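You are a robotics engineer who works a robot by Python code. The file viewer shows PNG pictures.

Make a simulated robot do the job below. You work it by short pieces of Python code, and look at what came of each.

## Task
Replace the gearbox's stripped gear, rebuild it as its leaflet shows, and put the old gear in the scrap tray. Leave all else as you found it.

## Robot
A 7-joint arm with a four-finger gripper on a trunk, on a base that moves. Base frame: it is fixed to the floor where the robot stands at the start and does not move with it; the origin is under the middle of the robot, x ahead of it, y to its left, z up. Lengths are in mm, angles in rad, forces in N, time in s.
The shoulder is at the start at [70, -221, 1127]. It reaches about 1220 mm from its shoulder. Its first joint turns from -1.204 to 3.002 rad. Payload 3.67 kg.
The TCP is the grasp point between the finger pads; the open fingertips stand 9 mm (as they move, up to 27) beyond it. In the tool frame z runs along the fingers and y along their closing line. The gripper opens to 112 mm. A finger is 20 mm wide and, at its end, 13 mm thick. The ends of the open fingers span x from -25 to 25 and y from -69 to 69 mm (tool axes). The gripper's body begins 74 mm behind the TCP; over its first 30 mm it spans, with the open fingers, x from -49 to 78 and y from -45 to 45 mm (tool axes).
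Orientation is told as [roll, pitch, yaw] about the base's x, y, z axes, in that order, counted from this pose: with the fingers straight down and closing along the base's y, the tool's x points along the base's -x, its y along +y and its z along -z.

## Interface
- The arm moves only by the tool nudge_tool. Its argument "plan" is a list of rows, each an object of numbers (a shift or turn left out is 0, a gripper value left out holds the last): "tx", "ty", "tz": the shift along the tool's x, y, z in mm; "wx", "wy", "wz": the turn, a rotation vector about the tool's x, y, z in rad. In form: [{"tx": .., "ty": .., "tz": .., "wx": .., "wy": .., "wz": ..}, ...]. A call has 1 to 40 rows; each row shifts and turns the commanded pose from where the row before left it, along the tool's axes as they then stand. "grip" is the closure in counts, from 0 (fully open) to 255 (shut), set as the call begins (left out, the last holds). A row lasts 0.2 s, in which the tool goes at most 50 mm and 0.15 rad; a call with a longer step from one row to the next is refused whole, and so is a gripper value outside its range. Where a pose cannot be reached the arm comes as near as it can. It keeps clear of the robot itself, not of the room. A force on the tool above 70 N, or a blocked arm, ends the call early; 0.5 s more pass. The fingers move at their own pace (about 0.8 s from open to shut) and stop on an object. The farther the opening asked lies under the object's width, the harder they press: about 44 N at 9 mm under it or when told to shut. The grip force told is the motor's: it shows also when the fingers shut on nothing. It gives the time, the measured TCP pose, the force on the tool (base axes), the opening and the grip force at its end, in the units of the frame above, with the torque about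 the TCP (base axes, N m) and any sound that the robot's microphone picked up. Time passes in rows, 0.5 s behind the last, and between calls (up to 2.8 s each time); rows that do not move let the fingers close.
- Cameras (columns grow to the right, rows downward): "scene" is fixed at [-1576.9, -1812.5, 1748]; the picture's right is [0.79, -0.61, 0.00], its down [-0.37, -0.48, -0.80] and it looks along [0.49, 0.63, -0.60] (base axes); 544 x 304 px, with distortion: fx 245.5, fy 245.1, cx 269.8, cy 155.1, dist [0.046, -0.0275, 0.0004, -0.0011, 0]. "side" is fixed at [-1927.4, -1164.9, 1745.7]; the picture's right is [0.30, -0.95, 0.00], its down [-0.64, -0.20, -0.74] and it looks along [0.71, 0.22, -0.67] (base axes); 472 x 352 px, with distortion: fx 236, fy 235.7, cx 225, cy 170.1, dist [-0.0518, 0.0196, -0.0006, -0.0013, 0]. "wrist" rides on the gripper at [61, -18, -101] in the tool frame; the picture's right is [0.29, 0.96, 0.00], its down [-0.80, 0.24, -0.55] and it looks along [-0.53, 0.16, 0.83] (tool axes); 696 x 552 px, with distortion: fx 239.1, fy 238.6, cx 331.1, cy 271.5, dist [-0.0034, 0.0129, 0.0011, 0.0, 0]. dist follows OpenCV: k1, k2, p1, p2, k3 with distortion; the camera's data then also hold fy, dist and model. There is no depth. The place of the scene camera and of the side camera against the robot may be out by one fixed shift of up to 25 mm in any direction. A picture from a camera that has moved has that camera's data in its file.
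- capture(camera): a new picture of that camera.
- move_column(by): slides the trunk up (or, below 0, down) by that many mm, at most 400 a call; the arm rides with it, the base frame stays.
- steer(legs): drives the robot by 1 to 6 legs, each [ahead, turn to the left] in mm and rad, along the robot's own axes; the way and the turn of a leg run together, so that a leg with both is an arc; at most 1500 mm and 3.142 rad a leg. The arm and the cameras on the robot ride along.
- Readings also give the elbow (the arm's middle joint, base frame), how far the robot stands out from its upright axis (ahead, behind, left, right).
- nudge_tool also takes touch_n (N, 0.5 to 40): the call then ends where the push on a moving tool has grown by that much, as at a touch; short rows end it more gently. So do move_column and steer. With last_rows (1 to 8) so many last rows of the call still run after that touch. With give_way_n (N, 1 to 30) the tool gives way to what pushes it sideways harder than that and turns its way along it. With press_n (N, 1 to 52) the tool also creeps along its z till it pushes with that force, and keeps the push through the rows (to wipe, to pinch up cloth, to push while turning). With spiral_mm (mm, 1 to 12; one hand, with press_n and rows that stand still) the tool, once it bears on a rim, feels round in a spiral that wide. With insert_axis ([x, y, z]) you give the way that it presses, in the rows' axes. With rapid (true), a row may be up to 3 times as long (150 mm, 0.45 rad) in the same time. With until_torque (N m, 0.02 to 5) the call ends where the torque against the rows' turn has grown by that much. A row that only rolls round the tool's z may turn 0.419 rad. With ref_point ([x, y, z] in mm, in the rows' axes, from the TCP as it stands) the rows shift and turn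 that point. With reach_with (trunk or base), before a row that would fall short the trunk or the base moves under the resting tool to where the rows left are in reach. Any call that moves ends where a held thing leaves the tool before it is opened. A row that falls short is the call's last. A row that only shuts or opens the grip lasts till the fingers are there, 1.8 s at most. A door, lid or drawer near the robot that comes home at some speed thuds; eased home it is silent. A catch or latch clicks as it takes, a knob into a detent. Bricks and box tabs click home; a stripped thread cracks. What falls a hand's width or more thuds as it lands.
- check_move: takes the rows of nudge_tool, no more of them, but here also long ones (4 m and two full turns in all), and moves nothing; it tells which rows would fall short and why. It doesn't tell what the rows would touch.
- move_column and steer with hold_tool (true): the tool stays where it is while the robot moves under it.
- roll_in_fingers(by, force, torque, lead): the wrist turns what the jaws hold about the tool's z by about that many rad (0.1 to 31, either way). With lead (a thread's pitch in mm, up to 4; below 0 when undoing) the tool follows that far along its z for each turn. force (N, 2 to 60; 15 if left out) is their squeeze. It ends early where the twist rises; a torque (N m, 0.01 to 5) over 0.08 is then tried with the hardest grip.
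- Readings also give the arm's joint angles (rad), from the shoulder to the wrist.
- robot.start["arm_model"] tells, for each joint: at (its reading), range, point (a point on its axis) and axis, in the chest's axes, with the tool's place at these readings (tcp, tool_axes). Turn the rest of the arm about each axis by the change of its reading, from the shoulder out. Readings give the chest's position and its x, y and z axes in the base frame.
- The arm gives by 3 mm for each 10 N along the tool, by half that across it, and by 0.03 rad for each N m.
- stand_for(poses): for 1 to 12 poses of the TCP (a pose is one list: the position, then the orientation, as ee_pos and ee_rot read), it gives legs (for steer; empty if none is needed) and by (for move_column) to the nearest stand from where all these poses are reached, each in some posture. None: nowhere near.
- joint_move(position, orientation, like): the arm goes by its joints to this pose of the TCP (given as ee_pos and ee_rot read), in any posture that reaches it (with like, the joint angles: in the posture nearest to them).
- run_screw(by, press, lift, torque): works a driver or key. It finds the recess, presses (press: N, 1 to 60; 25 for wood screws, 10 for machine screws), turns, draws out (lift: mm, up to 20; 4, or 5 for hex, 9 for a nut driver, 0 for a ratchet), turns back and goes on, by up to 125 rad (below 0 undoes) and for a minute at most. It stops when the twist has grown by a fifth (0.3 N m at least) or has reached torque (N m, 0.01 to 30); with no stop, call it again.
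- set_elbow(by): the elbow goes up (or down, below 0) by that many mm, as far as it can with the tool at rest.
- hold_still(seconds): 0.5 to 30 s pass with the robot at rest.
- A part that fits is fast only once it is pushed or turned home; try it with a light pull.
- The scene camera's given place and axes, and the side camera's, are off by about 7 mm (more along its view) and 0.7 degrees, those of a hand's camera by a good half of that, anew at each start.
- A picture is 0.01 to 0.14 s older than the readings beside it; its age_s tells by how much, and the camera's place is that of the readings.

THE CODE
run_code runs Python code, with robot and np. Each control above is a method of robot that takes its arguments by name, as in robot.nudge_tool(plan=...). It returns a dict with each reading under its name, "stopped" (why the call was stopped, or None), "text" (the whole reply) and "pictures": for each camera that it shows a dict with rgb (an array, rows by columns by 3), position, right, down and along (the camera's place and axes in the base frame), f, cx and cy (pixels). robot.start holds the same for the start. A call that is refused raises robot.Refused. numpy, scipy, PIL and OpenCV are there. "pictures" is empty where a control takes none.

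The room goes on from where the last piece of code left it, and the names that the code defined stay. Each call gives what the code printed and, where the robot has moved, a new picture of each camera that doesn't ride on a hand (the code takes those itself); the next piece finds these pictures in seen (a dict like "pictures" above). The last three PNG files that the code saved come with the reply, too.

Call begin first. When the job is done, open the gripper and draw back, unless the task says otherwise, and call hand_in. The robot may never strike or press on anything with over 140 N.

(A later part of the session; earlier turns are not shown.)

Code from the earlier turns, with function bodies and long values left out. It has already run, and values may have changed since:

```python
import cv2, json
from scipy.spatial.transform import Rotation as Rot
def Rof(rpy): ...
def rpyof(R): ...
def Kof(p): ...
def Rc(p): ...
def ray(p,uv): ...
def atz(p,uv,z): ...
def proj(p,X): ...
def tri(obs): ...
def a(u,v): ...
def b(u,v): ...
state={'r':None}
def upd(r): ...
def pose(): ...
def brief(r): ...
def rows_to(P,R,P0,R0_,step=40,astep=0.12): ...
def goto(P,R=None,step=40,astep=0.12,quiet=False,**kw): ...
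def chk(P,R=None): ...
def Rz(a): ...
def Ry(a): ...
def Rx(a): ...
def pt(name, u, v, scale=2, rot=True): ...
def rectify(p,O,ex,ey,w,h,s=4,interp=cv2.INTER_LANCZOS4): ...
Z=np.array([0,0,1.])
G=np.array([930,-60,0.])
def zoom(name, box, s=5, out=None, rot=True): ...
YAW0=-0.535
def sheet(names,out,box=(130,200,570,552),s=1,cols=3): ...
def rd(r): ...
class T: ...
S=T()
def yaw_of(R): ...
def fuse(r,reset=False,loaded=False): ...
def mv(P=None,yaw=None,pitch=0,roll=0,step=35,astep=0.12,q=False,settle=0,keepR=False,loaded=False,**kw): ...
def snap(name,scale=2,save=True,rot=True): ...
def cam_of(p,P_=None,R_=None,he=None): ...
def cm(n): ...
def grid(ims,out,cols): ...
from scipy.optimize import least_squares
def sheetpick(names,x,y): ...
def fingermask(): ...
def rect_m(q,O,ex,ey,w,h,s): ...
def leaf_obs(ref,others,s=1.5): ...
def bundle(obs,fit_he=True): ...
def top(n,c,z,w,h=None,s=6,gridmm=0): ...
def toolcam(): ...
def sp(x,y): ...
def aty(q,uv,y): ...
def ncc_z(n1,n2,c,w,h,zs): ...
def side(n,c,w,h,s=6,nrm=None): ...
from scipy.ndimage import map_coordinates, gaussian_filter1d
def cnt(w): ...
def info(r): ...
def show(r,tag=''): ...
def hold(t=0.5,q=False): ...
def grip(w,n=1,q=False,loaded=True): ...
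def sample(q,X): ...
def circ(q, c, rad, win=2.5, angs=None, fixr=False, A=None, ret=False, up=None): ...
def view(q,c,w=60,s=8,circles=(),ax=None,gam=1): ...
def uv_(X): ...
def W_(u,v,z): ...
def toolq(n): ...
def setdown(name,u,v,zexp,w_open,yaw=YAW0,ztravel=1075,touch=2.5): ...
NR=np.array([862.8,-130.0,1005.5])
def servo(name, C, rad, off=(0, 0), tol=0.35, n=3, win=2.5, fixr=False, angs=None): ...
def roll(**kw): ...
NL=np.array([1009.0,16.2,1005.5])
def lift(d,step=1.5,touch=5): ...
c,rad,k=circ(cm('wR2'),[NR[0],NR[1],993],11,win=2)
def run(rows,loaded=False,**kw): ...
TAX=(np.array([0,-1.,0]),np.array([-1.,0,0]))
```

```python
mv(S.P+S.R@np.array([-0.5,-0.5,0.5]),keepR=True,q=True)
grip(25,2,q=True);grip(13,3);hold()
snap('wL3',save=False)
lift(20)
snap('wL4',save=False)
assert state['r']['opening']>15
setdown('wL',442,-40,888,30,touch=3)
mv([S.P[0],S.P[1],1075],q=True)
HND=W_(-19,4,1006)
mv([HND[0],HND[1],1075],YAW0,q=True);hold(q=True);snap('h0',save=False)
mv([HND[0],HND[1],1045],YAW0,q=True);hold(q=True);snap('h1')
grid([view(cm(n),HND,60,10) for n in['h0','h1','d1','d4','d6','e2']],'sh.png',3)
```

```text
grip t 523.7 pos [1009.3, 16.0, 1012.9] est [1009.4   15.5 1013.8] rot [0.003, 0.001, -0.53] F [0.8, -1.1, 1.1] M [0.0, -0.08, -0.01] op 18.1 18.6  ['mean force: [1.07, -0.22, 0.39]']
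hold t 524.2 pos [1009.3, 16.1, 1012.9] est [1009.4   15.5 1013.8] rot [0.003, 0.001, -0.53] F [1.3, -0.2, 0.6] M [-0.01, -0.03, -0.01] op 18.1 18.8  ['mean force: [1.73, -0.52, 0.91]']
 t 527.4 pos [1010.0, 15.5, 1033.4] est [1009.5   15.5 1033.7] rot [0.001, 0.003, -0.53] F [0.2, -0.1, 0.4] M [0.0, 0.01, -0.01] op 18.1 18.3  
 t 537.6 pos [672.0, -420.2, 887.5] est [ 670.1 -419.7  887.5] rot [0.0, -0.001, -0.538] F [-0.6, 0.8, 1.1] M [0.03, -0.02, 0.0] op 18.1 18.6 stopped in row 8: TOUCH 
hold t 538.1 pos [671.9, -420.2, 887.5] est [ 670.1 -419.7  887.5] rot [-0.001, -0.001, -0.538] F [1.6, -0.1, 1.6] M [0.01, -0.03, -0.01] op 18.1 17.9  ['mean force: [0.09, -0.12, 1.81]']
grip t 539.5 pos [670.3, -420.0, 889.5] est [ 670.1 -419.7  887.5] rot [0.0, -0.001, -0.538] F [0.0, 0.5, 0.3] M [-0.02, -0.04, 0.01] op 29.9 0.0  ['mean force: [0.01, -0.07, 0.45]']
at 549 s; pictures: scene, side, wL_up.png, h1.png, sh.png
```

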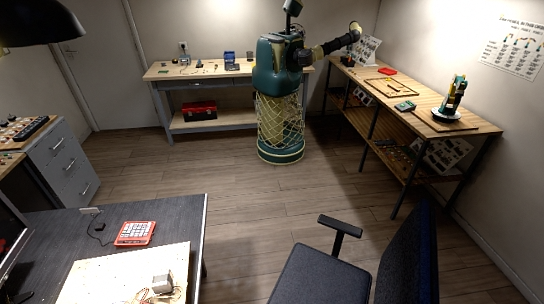

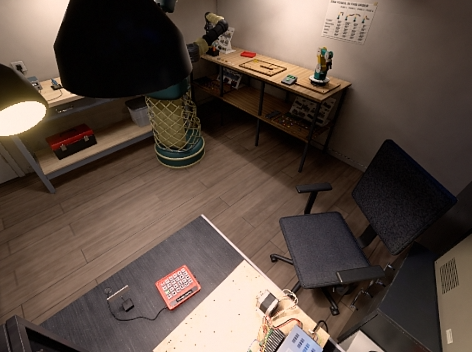

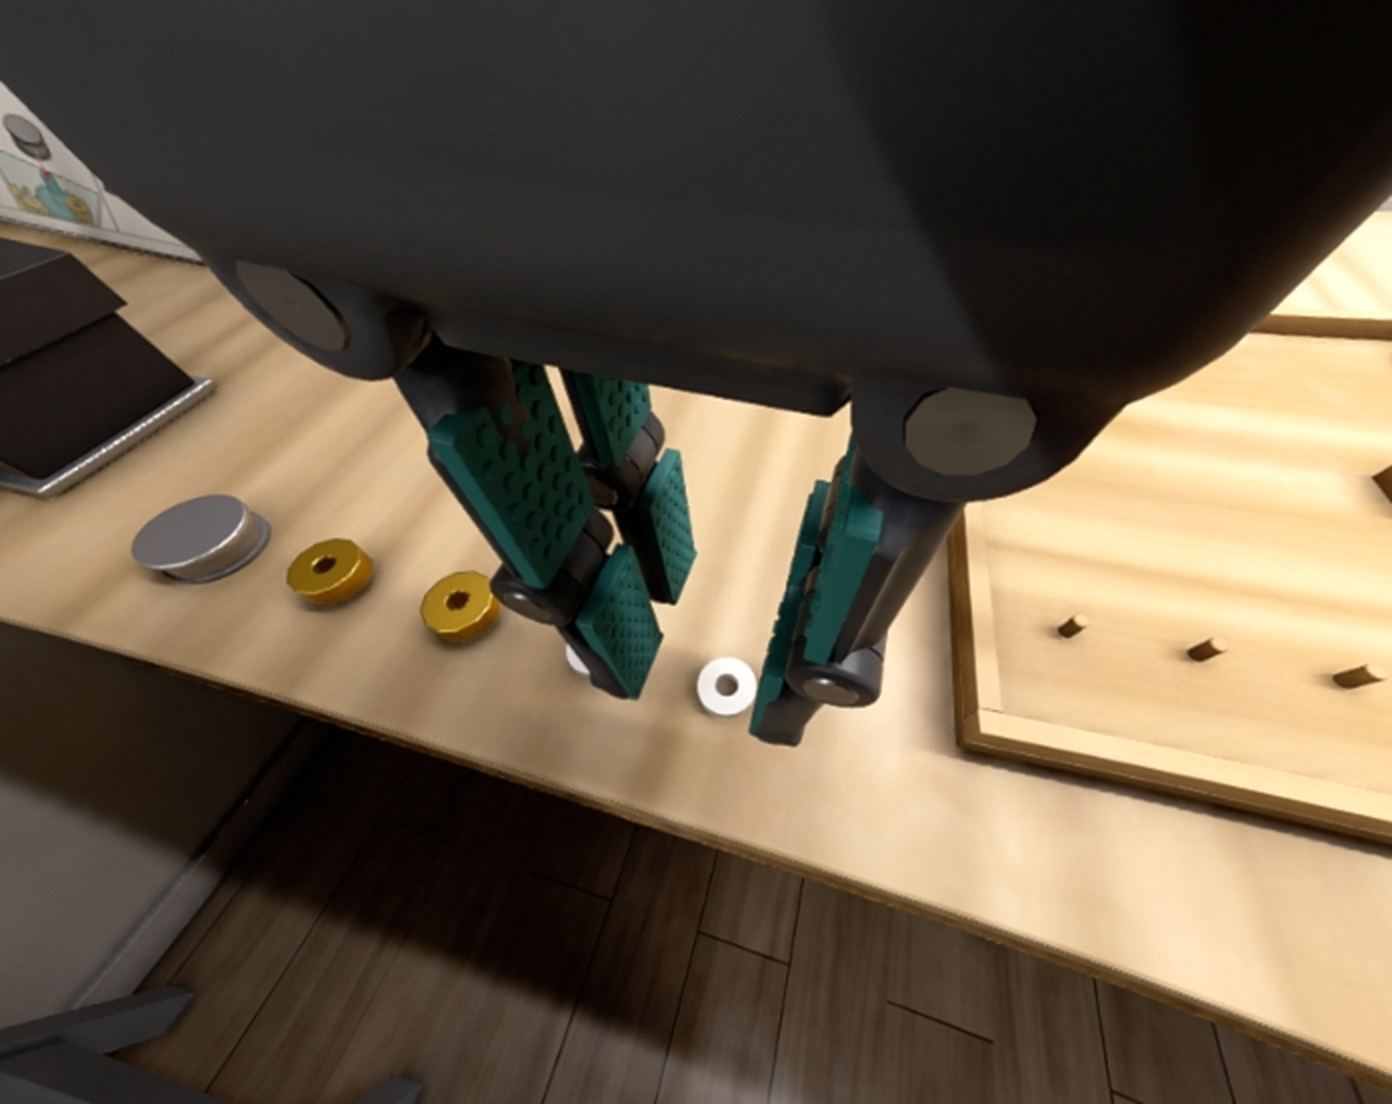

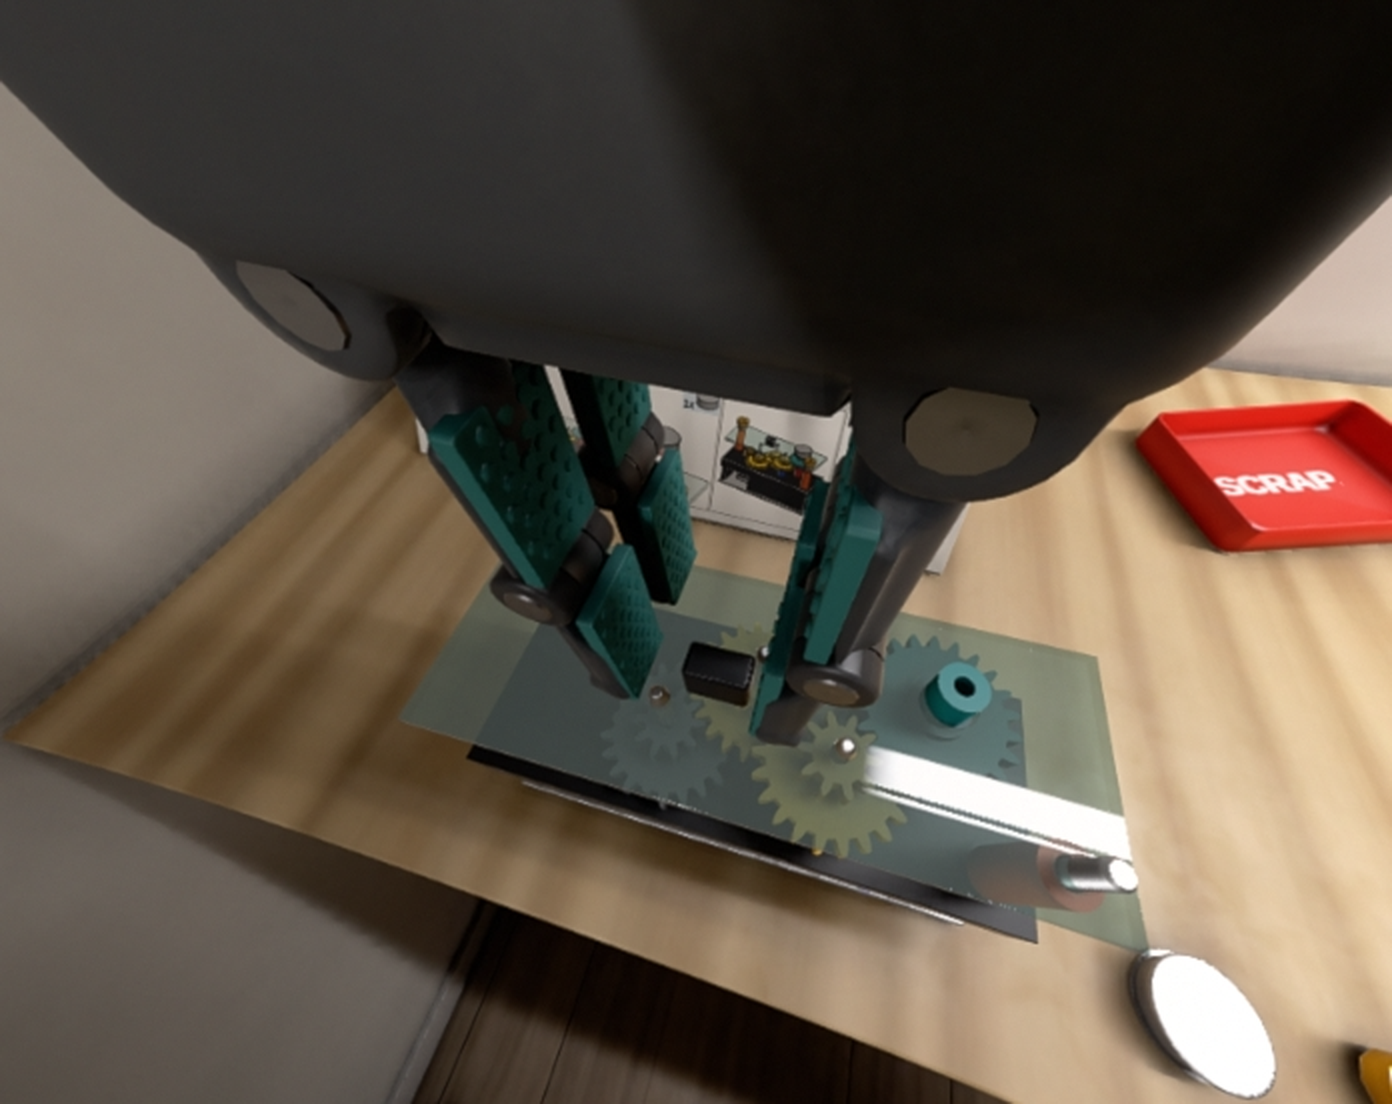

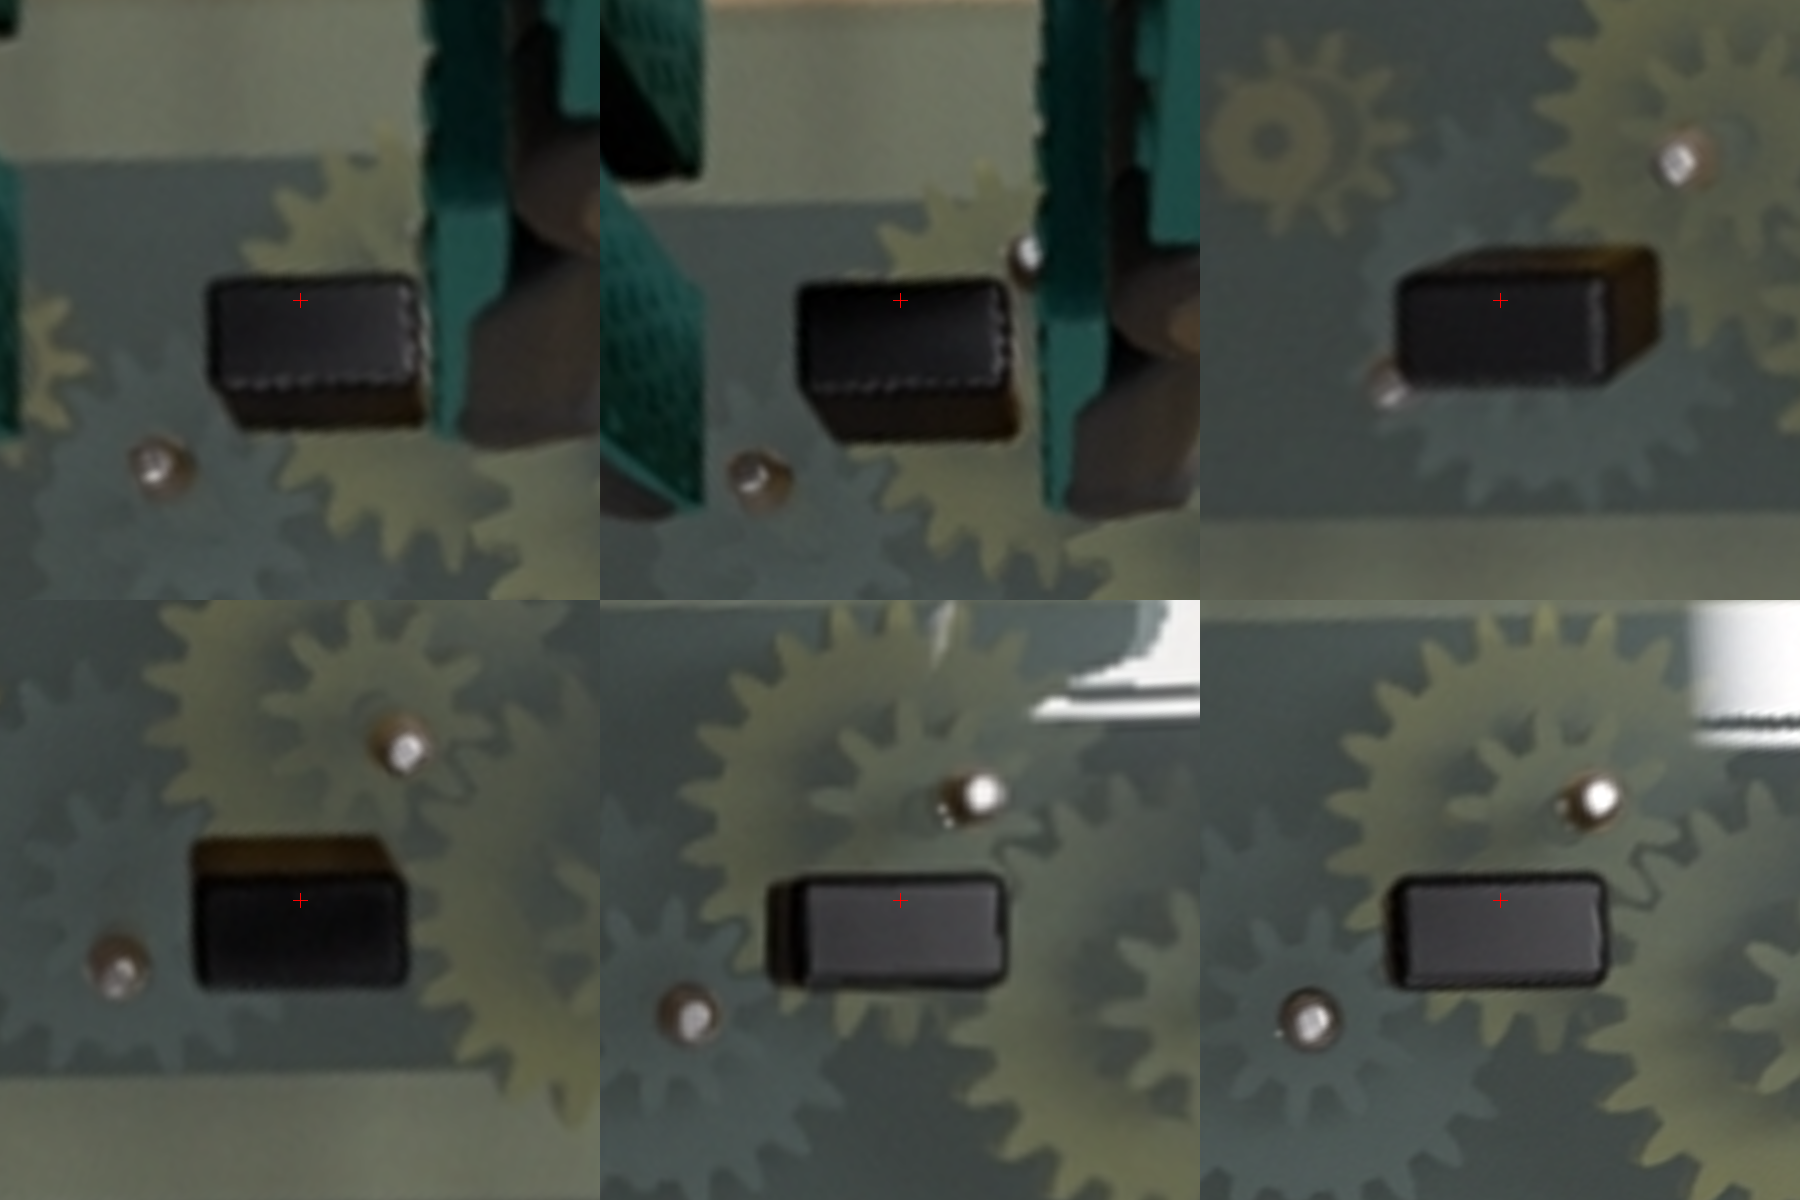

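```python
def line_fit(q,A,B_,win=2.0,n=40):
    # fit a level straight edge between A and B_, return point and direction
    A=np.array(A,float);B_=np.array(B_,float);d=(B_-A)/np.linalg.norm(B_-A);m=np.array([-d[1],d[0],0])
    s=np.linspace(0,1,n);t=np.arange(-win-1,win+1.01,0.1)
    Pts=A+s[:,None]*(B_-A)
    I=sample(q,Pts[:,None]+m*t[None,:,None])
    g=np.linalg.norm(gaussian_filter1d(I,4,axis=1,order=1),axis=2);g[:,:10]=0;g[:,-10:]=0
    k=g.argmax(1);ok=(k>10)&(k<len(t)-11)
    L=np.linalg.norm(B_-A)
    f=lambda x:(x[0]+x[1]*(s[ok]-.5)*L-t[k][ok])
    r_=least_squares(f,[0,0],loss='cauchy',f_scale=0.2)
    return r_.x.round(4),int((abs(r_.fun)<0.4).sum())
for n in ['e0','d6','d4','d1','e4','d9','h0','h1']:
    print(n,line_fit(cm(n),W_(-80,47.3,986),W_(90,47.3,986),win=3.5),line_fit(cm(n),W_(-80,-38.5,986),W_(60,-38.5,986),win=3.5))
HND=W_(-18.7,0.9,1006)
GY=-0.517
mv([HND[0],HND[1],1060],GY-np.pi/2,q=True);grip(24,q=True,loaded=False)
mv([HND[0],HND[1],1040],q=True);hold(q=True);snap('h2',save=False)
mv([HND[0],HND[1],1018.5],step=3,touch_n=4);hold(q=True);snap('h3')
grid([view(toolq('h3'),[0,0,12.5],50,14,ax=TAX)],'sh.png',1)
```

```text
e0 (array([-0.142,  0.016]), 35) (array([0.24 , 0.018]), 38)
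d6 (array([-0.722,  0.015]), 40) (array([0.226, 0.014]), 36)
d4 (array([2.001, 0.018]), 36) (array([2.957, 0.014]), 22)
d1 (array([-1.134,  0.017]), 40) (array([-1.529, -0.013]), 17)
e4 (array([-0.285,  0.015]), 33) (array([0.512, 0.016]), 34)
d9 (array([-0.547,  0.015]), 35) (array([0.01 , 0.016]), 39)
h0 (array([-0.557,  0.023]), 26) (array([0.163, 0.024]), 31)
h1 (array([-0.677,  0.021]), 23) (array([-0.388,  0.024]), 38)
 t 555.8 pos [940.1, -46.2, 1018.8] est [ 940.3  -44.6 1018.5] rot [-0.004, 0.001, -2.088] F [1.2, 0.9, 0.0] M [0.0, 0.01, 0.0] op 24.0 0.0
at 556 s; pictures: scene, side, h3.png, sh.png
```

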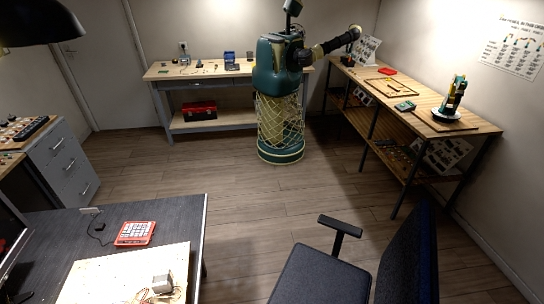

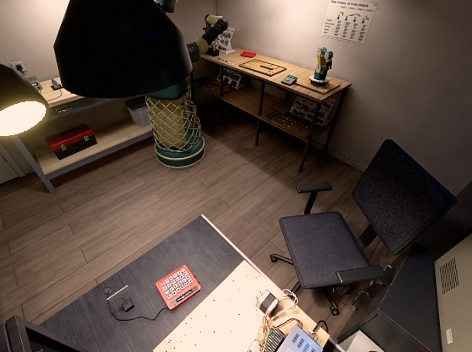

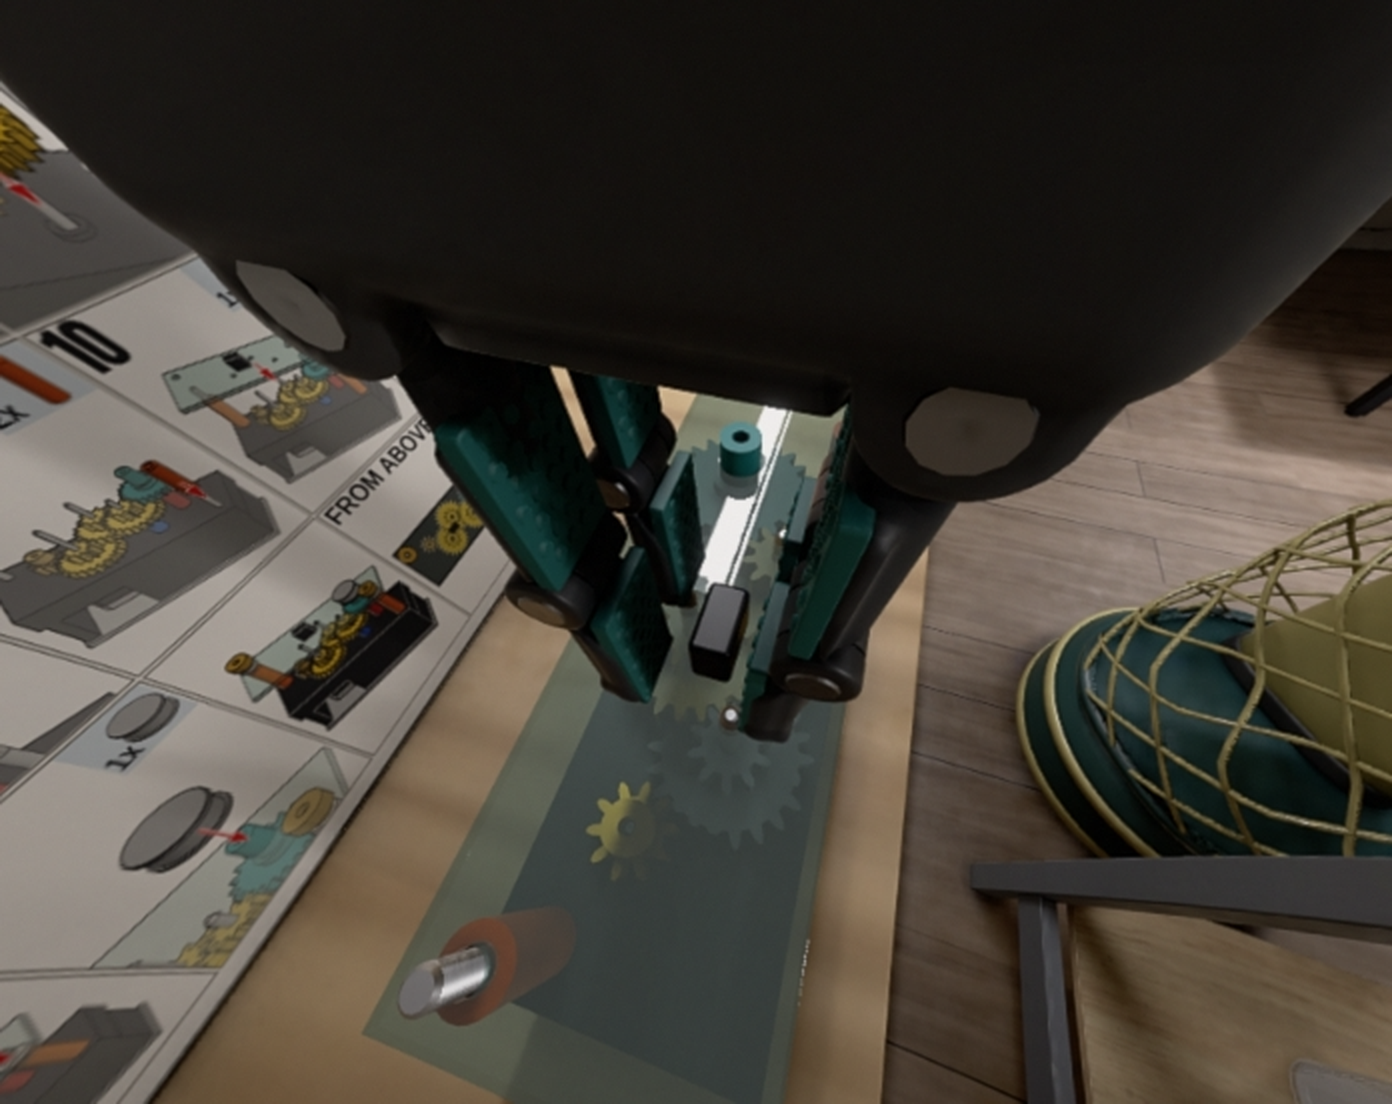

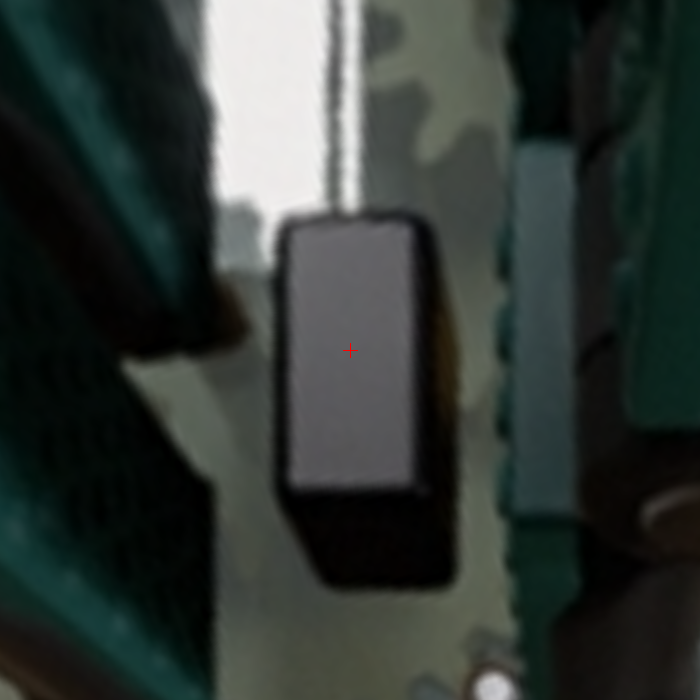

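```python
def cover_in_hand(n,z=31.5):
    q=toolq(n)
    return line_fit(q,[30,45.5,z],[90,45.5,z],win=3),line_fit(q,[25,-39.5,z],[75,-39.5,z],win=3),line_fit(q,[99,10,z],[99,42,z],win=3)
print(cover_in_hand('h3'))
mv(S.P+S.R@np.array([0,-0.4,0]),keepR=True,q=True)
grip(15,2);grip(0,4);hold()
snap('h4',save=False);print(cover_in_hand('h4'))
r=lift(2,step=1);hold()
snap('h5',save=False);print(cover_in_hand('h5'))
def tview(n,z,x0=-110,x1=115,y0=-60,y1=60,s=5):
    return rectify(toolq(n),np.array([x1,y1,z],float),np.array([-1.,0,0]),np.array([0,-1.,0]),x1-x0,y1-y0,s,cv2.INTER_CUBIC)
grid([tview(n,31.5) for n in['h3','h5']],'sh.png',1)
```

```text
((array([-0.691,  0.   ]), 40), (array([-0.05 ,  0.031]), 33), (array([-1.697, -0.   ]), 36))
grip t 557.5 pos [940.0, -46.3, 1018.7] est [ 940.   -44.6 1018.6] rot [0.001, 0.001, -2.088] F [0.0, -0.6, -0.3] M [-0.03, 0.03, 0.01] op 15.1 0.0  ['mean force: [0.0, -0.06, 0.01]']
grip t 558.6 pos [940.3, -46.5, 1018.8] est [ 940.   -44.6 1018.6] rot [0.0, 0.003, -2.088] F [-0.3, 0.0, -0.3] M [0.02, -0.02, -0.04] op 12.1 44.0  ['mean force: [-0.32, 0.15, -0.11]']
hold t 559.1 pos [940.2, -46.5, 1018.8] est [ 940.   -44.6 1018.6] rot [0.0, 0.003, -2.088] F [0.0, -0.1, 0.2] M [0.02, -0.04, -0.05] op 12.1 44.2  ['mean force: [-0.23, 0.03, -0.37]']
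((array([-0.065,  0.003]), 40), (array([-0.155,  0.04 ]), 26), (array([-2.059,  0.005]), 33))
 t 559.7 pos [940.7, -45.5, 1020.8] est [ 940.   -44.6 1020.6] rot [0.0, 0.003, -2.088] F [0.3, 0.1, 0.3] M [0.01, 0.01, -0.03] op 12.1 43.9  
hold t 560.2 pos [941.0, -45.7, 1021.0] est [ 940.   -44.6 1020.6] rot [-0.001, 0.002, -2.09] F [-0.4, 0.4, 0.2] M [-0.01, 0.01, -0.04] op 12.1 43.5  ['mean force: [-0.19, 0.41, 0.13]']
((array([-0.067,  0.003]), 40), (array([-0.186,  0.044]), 26), (array([-2.064,  0.005]), 37))
at 560 s; pictures: scene, side, sh.png
```

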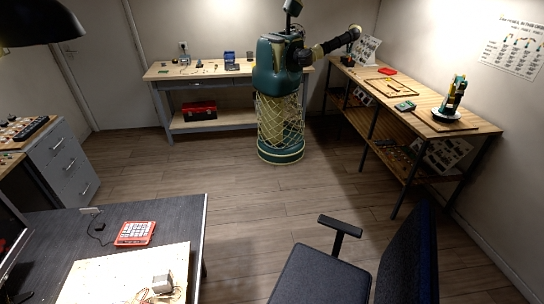

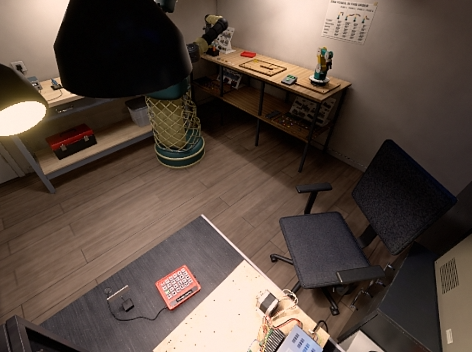

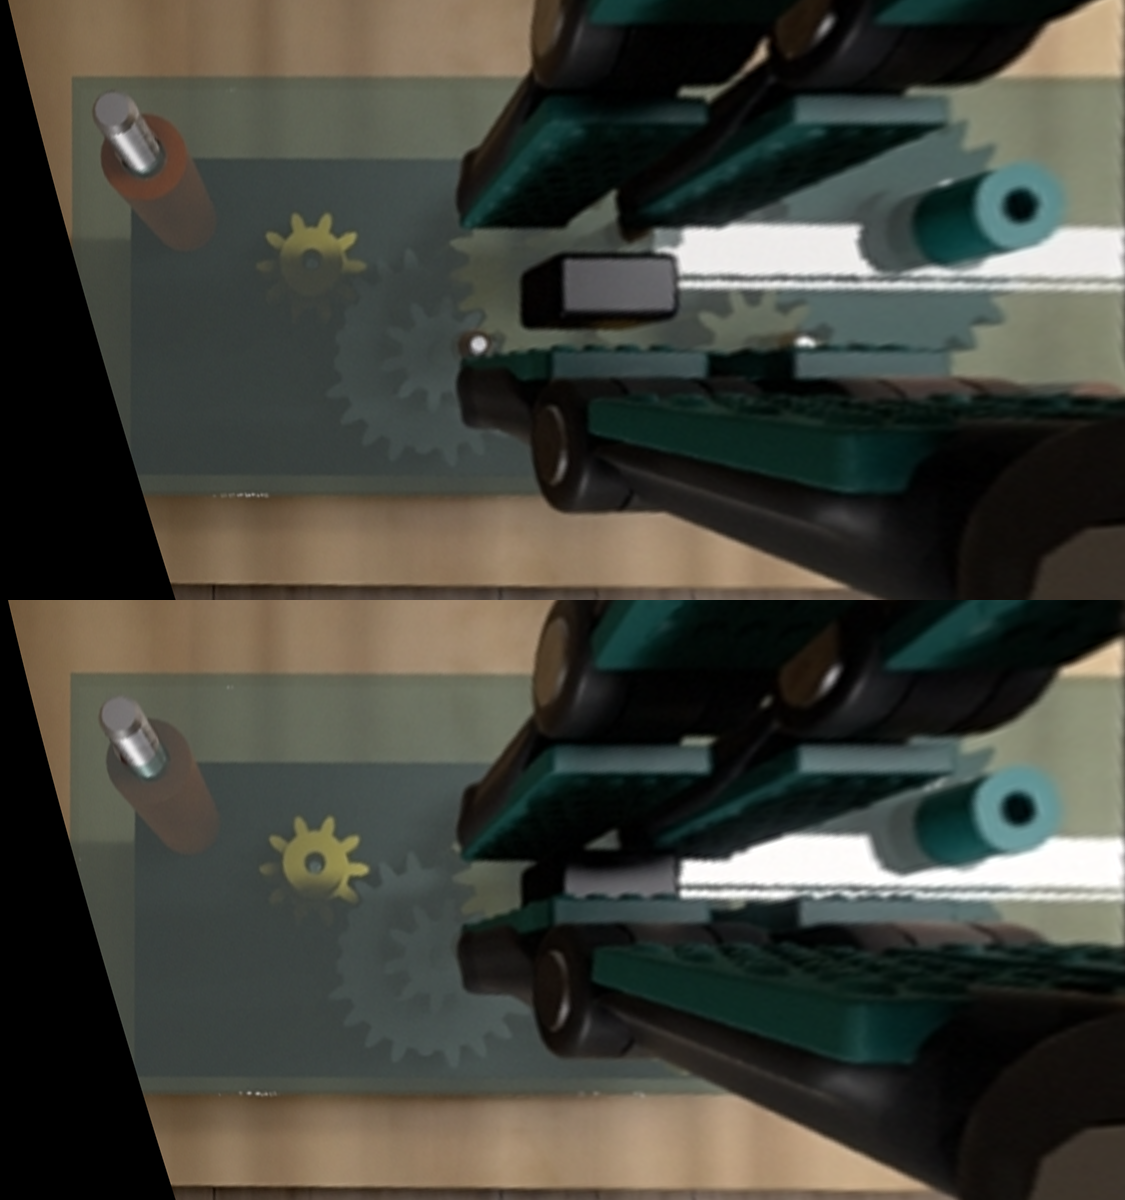

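```python
for i,d in enumerate([4,6,6,5,5]):
    lift(d,step=1,touch=4);hold();snap('h%d'%(6+i),save=False)
print(cover_in_hand('h10'))
lift(25,step=5)
snap('h11')
grid([tview(n,31.5,s=4) for n in['h7','h9','h10']],'sh.png',1)
```

```text
t 561.6 pos [941.0, -45.1, 1024.8] est [ 940.1  -44.7 1024.6] rot [-0.002, 0.002, -2.09] F [-1.4, 1.0, -1.3] M [-0.01, 0.07, 0.13] op 12.1 44.1  
hold t 562.1 pos [941.1, -45.1, 1024.8] est [ 940.1  -44.7 1024.6] rot [-0.002, 0.002, -2.09] F [-1.9, 0.6, -2.1] M [0.05, 0.05, -0.12] op 12.1 43.3  ['mean force: [-1.39, 1.34, -1.6]']
 t 563.6 pos [940.1, -45.1, 1030.1] est [ 940.1  -44.7 1030.6] rot [0.002, 0.002, -2.088] F [0.1, 0.2, -1.2] M [-0.01, -0.02, -0.01] op 12.1 44.1  
hold t 564.1 pos [940.0, -45.0, 1030.1] est [ 940.1  -44.7 1030.6] rot [0.002, 0.002, -2.088] F [-0.8, -0.1, -1.7] M [0.03, -0.01, 0.02] op 12.1 43.3  ['mean force: [-0.43, -0.32, -1.3]']
 t 565.7 pos [941.2, -44.2, 1035.7] est [ 940.2  -44.7 1036.5] rot [0.002, 0.002, -2.088] F [-0.5, -0.3, -0.7] M [0.03, -0.01, -0.01] op 12.1 43.9  
hold t 566.2 pos [941.2, -44.1, 1035.8] est [ 940.2  -44.7 1036.5] rot [0.002, 0.002, -2.088] F [0.8, -0.1, -1.1] M [0.0, 0.02, 0.0] op 12.1 43.7  ['mean force: [0.33, -0.12, -1.3]']
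 t 567.6 pos [940.1, -45.8, 1041.4] est [ 940.2  -44.8 1041.5] rot [0.002, 0.002, -2.088] F [0.5, 0.5, -1.7] M [0.02, -0.02, 0.02] op 12.1 43.8  
hold t 568.1 pos [940.0, -45.7, 1041.5] est [ 940.2  -44.8 1041.5] rot [0.002, 0.002, -2.088] F [-0.3, 0.6, -1.6] M [-0.01, 0.03, 0.01] op 12.1 43.6  ['mean force: [0.1, -0.25, -1.24]']
 t 569.5 pos [938.9, -44.6, 1046.2] est [ 940.1  -44.8 1046.5] rot [0.002, 0.002, -2.088] F [0.4, 0.6, -2.0] M [0.01, 0.01, -0.04] op 12.1 44.0  
hold t 570.0 pos [939.0, -44.5, 1046.0] est [ 940.1  -44.8 1046.5] rot [0.002, 0.002, -2.088] F [0.6, -0.4, -1.0] M [0.0, -0.01, 0.03] op 12.1 43.8  ['mean force: [0.26, -0.14, -1.47]']
((array([-0.081,  0.002]), 40), (array([0.7  , 0.004]), 34), (array([-2.09 ,  0.003]), 38))
 t 571.5 pos [937.6, -45.4, 1071.2] est [ 939.8  -44.8 1071.4] rot [0.002, 0.0, -2.088] F [0.1, 0.7, -0.8] M [-0.01, -0.03, -0.01] op 12.1 43.9
at 571 s; pictures: scene, side, h11.png, sh.png
```

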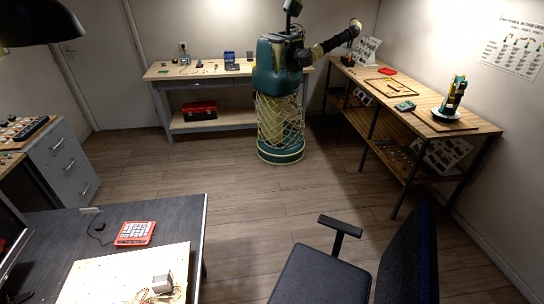

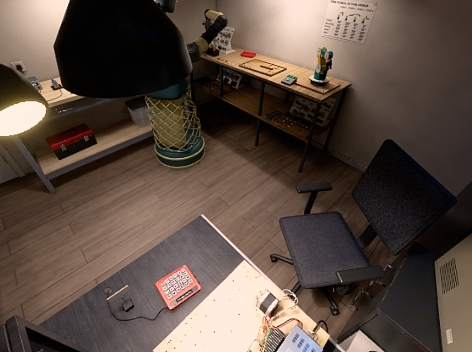

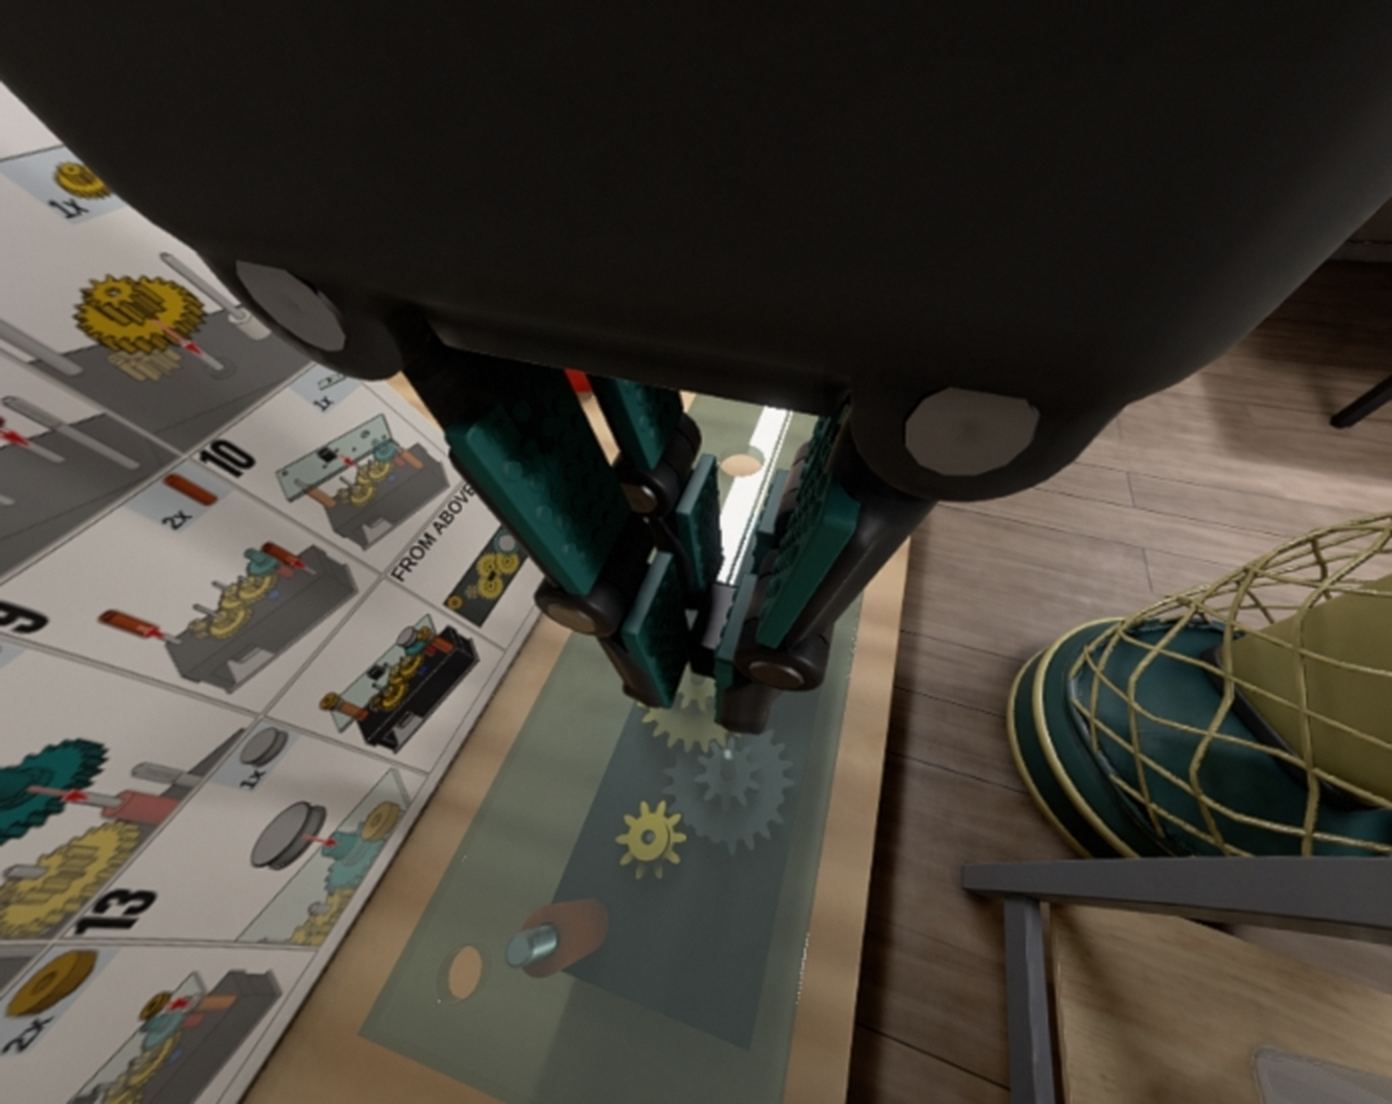

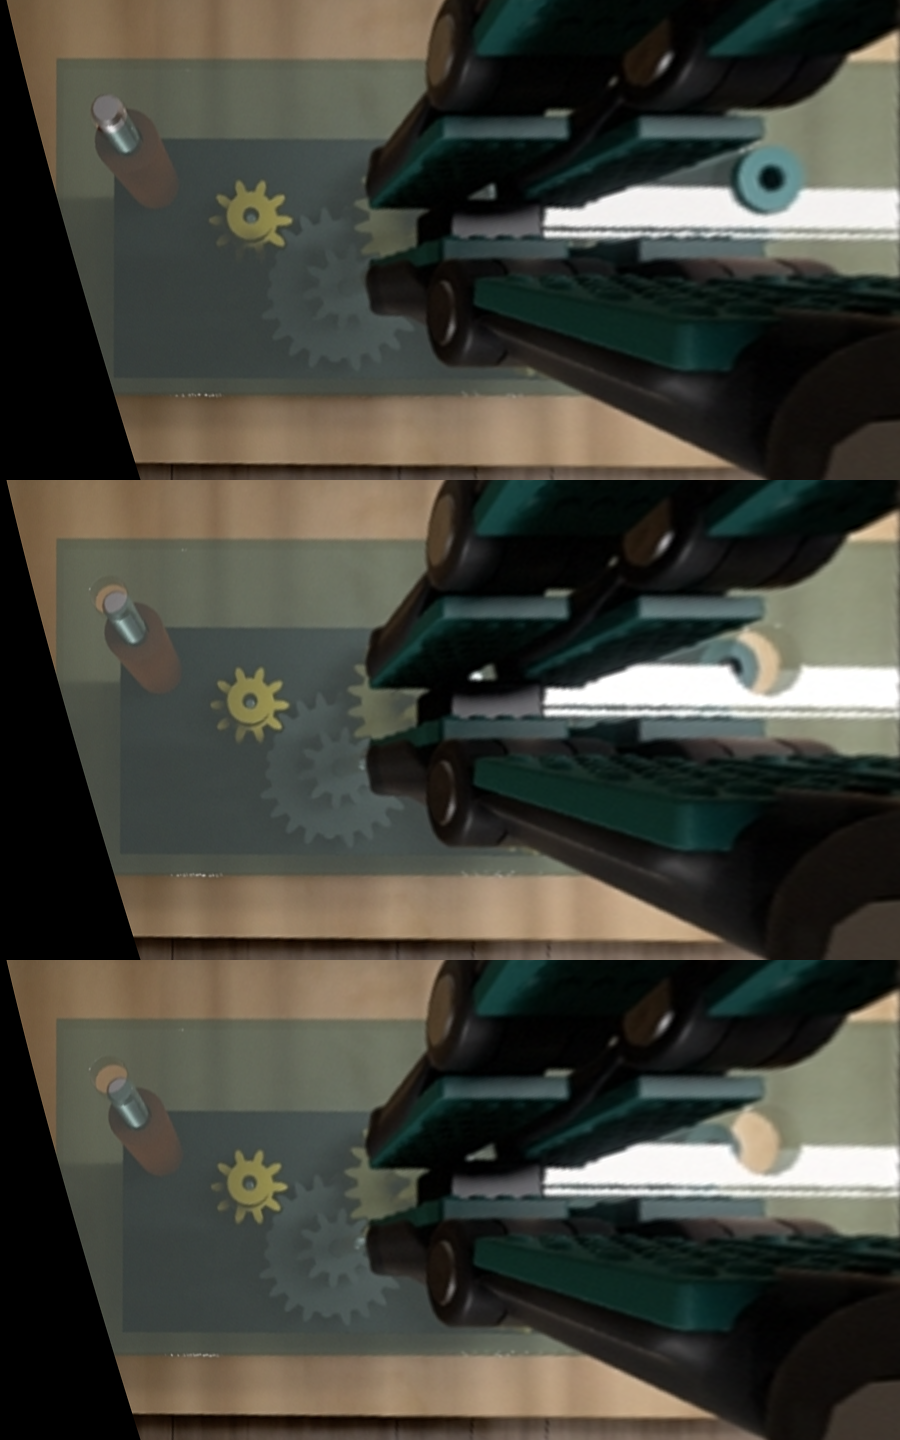

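```python
mv(W_(-18.7,0.9,1085),q=True)
mv(W_(310,0.9,1085),q=True,step=25)
setdown('cover',310,135,900,24,yaw=GY-np.pi/2,touch=3)
print(cover_in_hand('cover_down'),cover_in_hand('cover_open'))
```

```text
t 583.6 pos [888.9, -396.0, 900.3] est [ 888.  -395.6  900.3] rot [0.002, 0.0, -2.088] F [0.0, 0.0, 0.0] M [-0.16, 0.0, -0.01] op 12.1 44.0 stopped in row 12: TOUCH 
hold t 584.1 pos [889.0, -395.9, 900.2] est [ 888.  -395.6  900.3] rot [0.004, 0.0, -2.088] F [-0.3, 0.0, -0.6] M [-0.07, -0.01, 0.05] op 12.1 43.2  ['mean force: [0.06, 0.1, -0.51]']
grip t 584.8 pos [888.4, -396.5, 897.8] est [ 888.  -395.6  900.3] rot [0.002, 0.0, -2.088] F [0.0, 1.1, -0.2] M [0.0, 0.0, -0.02] op 24.3 0.0  ['mean force: [0.03, -0.16, -0.14]']
((array([-0.081,  0.001]), 40), (array([ 0.579, -0.001]), 40), (array([-2.107, -0.001]), 37)) ((array([0.616, 0.001]), 40), (array([ 0.907, -0.001]), 40), (array([-2.484, -0.003]), 36))
at 587 s; pictures: scene, side, cover_up.png
```

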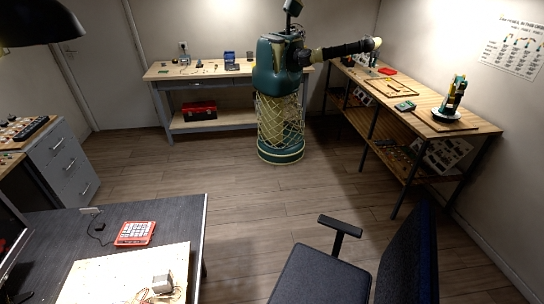

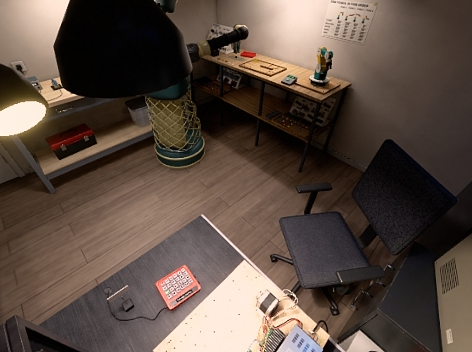

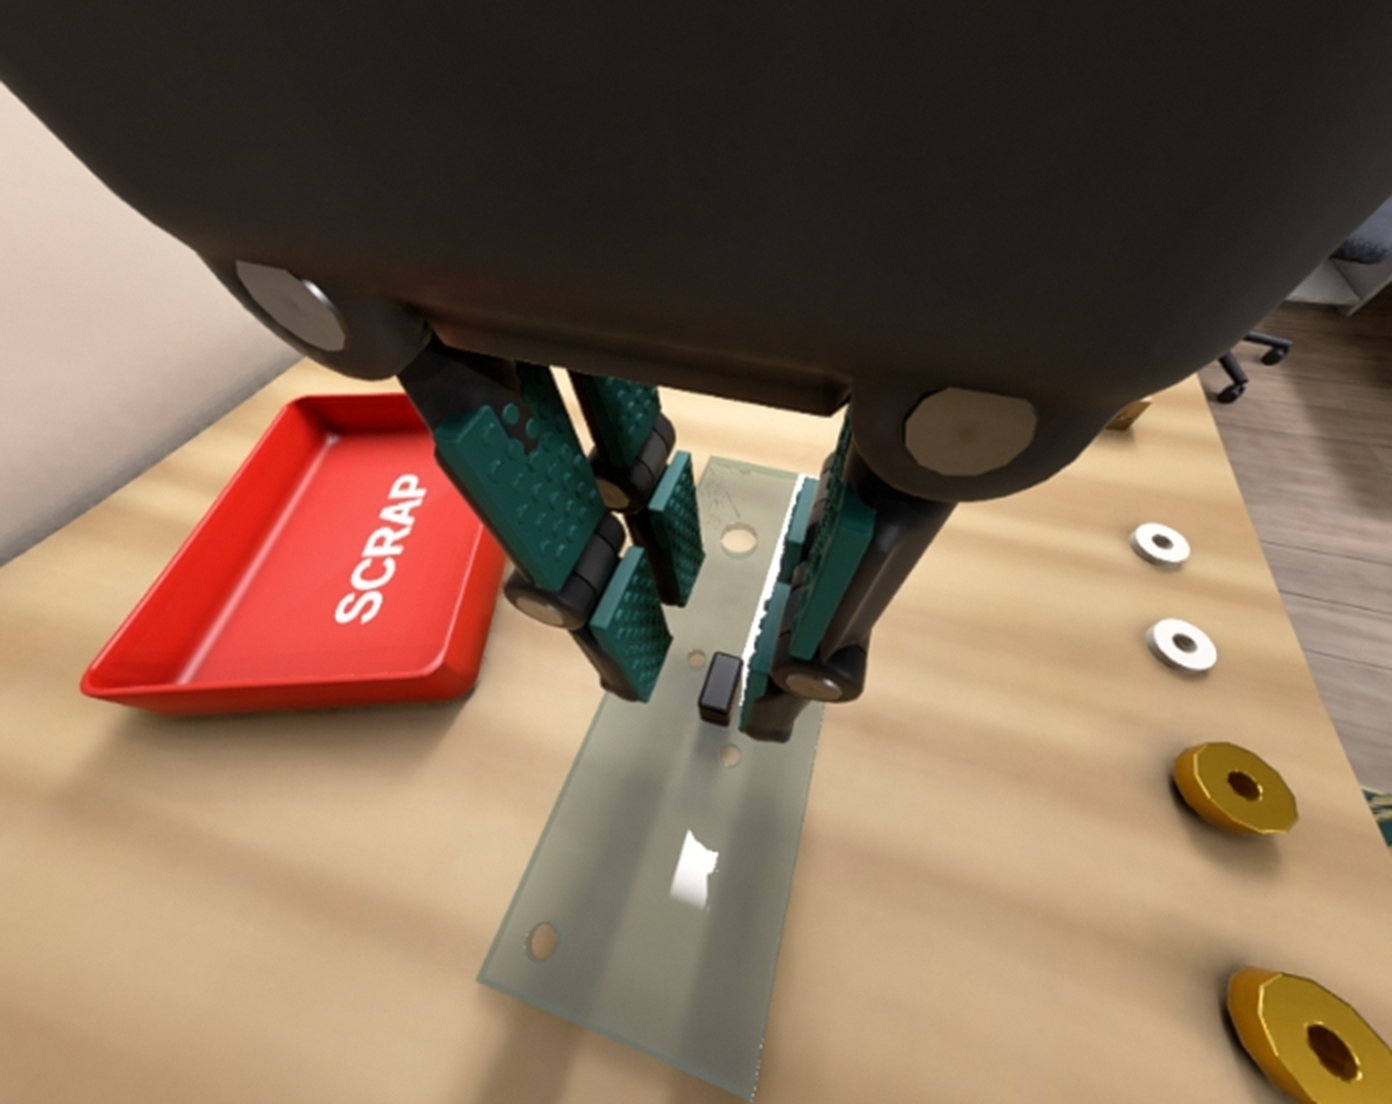

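```python
mv([S.P[0],S.P[1],1070],q=True)
grip(112,q=True,loaded=False)
sv=[]
for i,(u,v,z,y) in enumerate([(20,10,1050,GY-np.pi/2),(40,10,1040,GY-np.pi),(-30,10,1040,GY-np.pi),(-10,10,1040,GY-np.pi/2),(-40,30,1040,GY),(10,40,1040,GY),(50,20,1040,GY)]):
    mv(W_(u,v,z),y,q=True);hold(q=True);snap('s%d'%i,save=False);sv.append('s%d'%i)
snap('s7')
grid([top(n,G,953,260,120,3) for n in sv[:6]],'sh.png',2)
```

```text
at 609 s; pictures: scene, side, s7.png, sh.png
```

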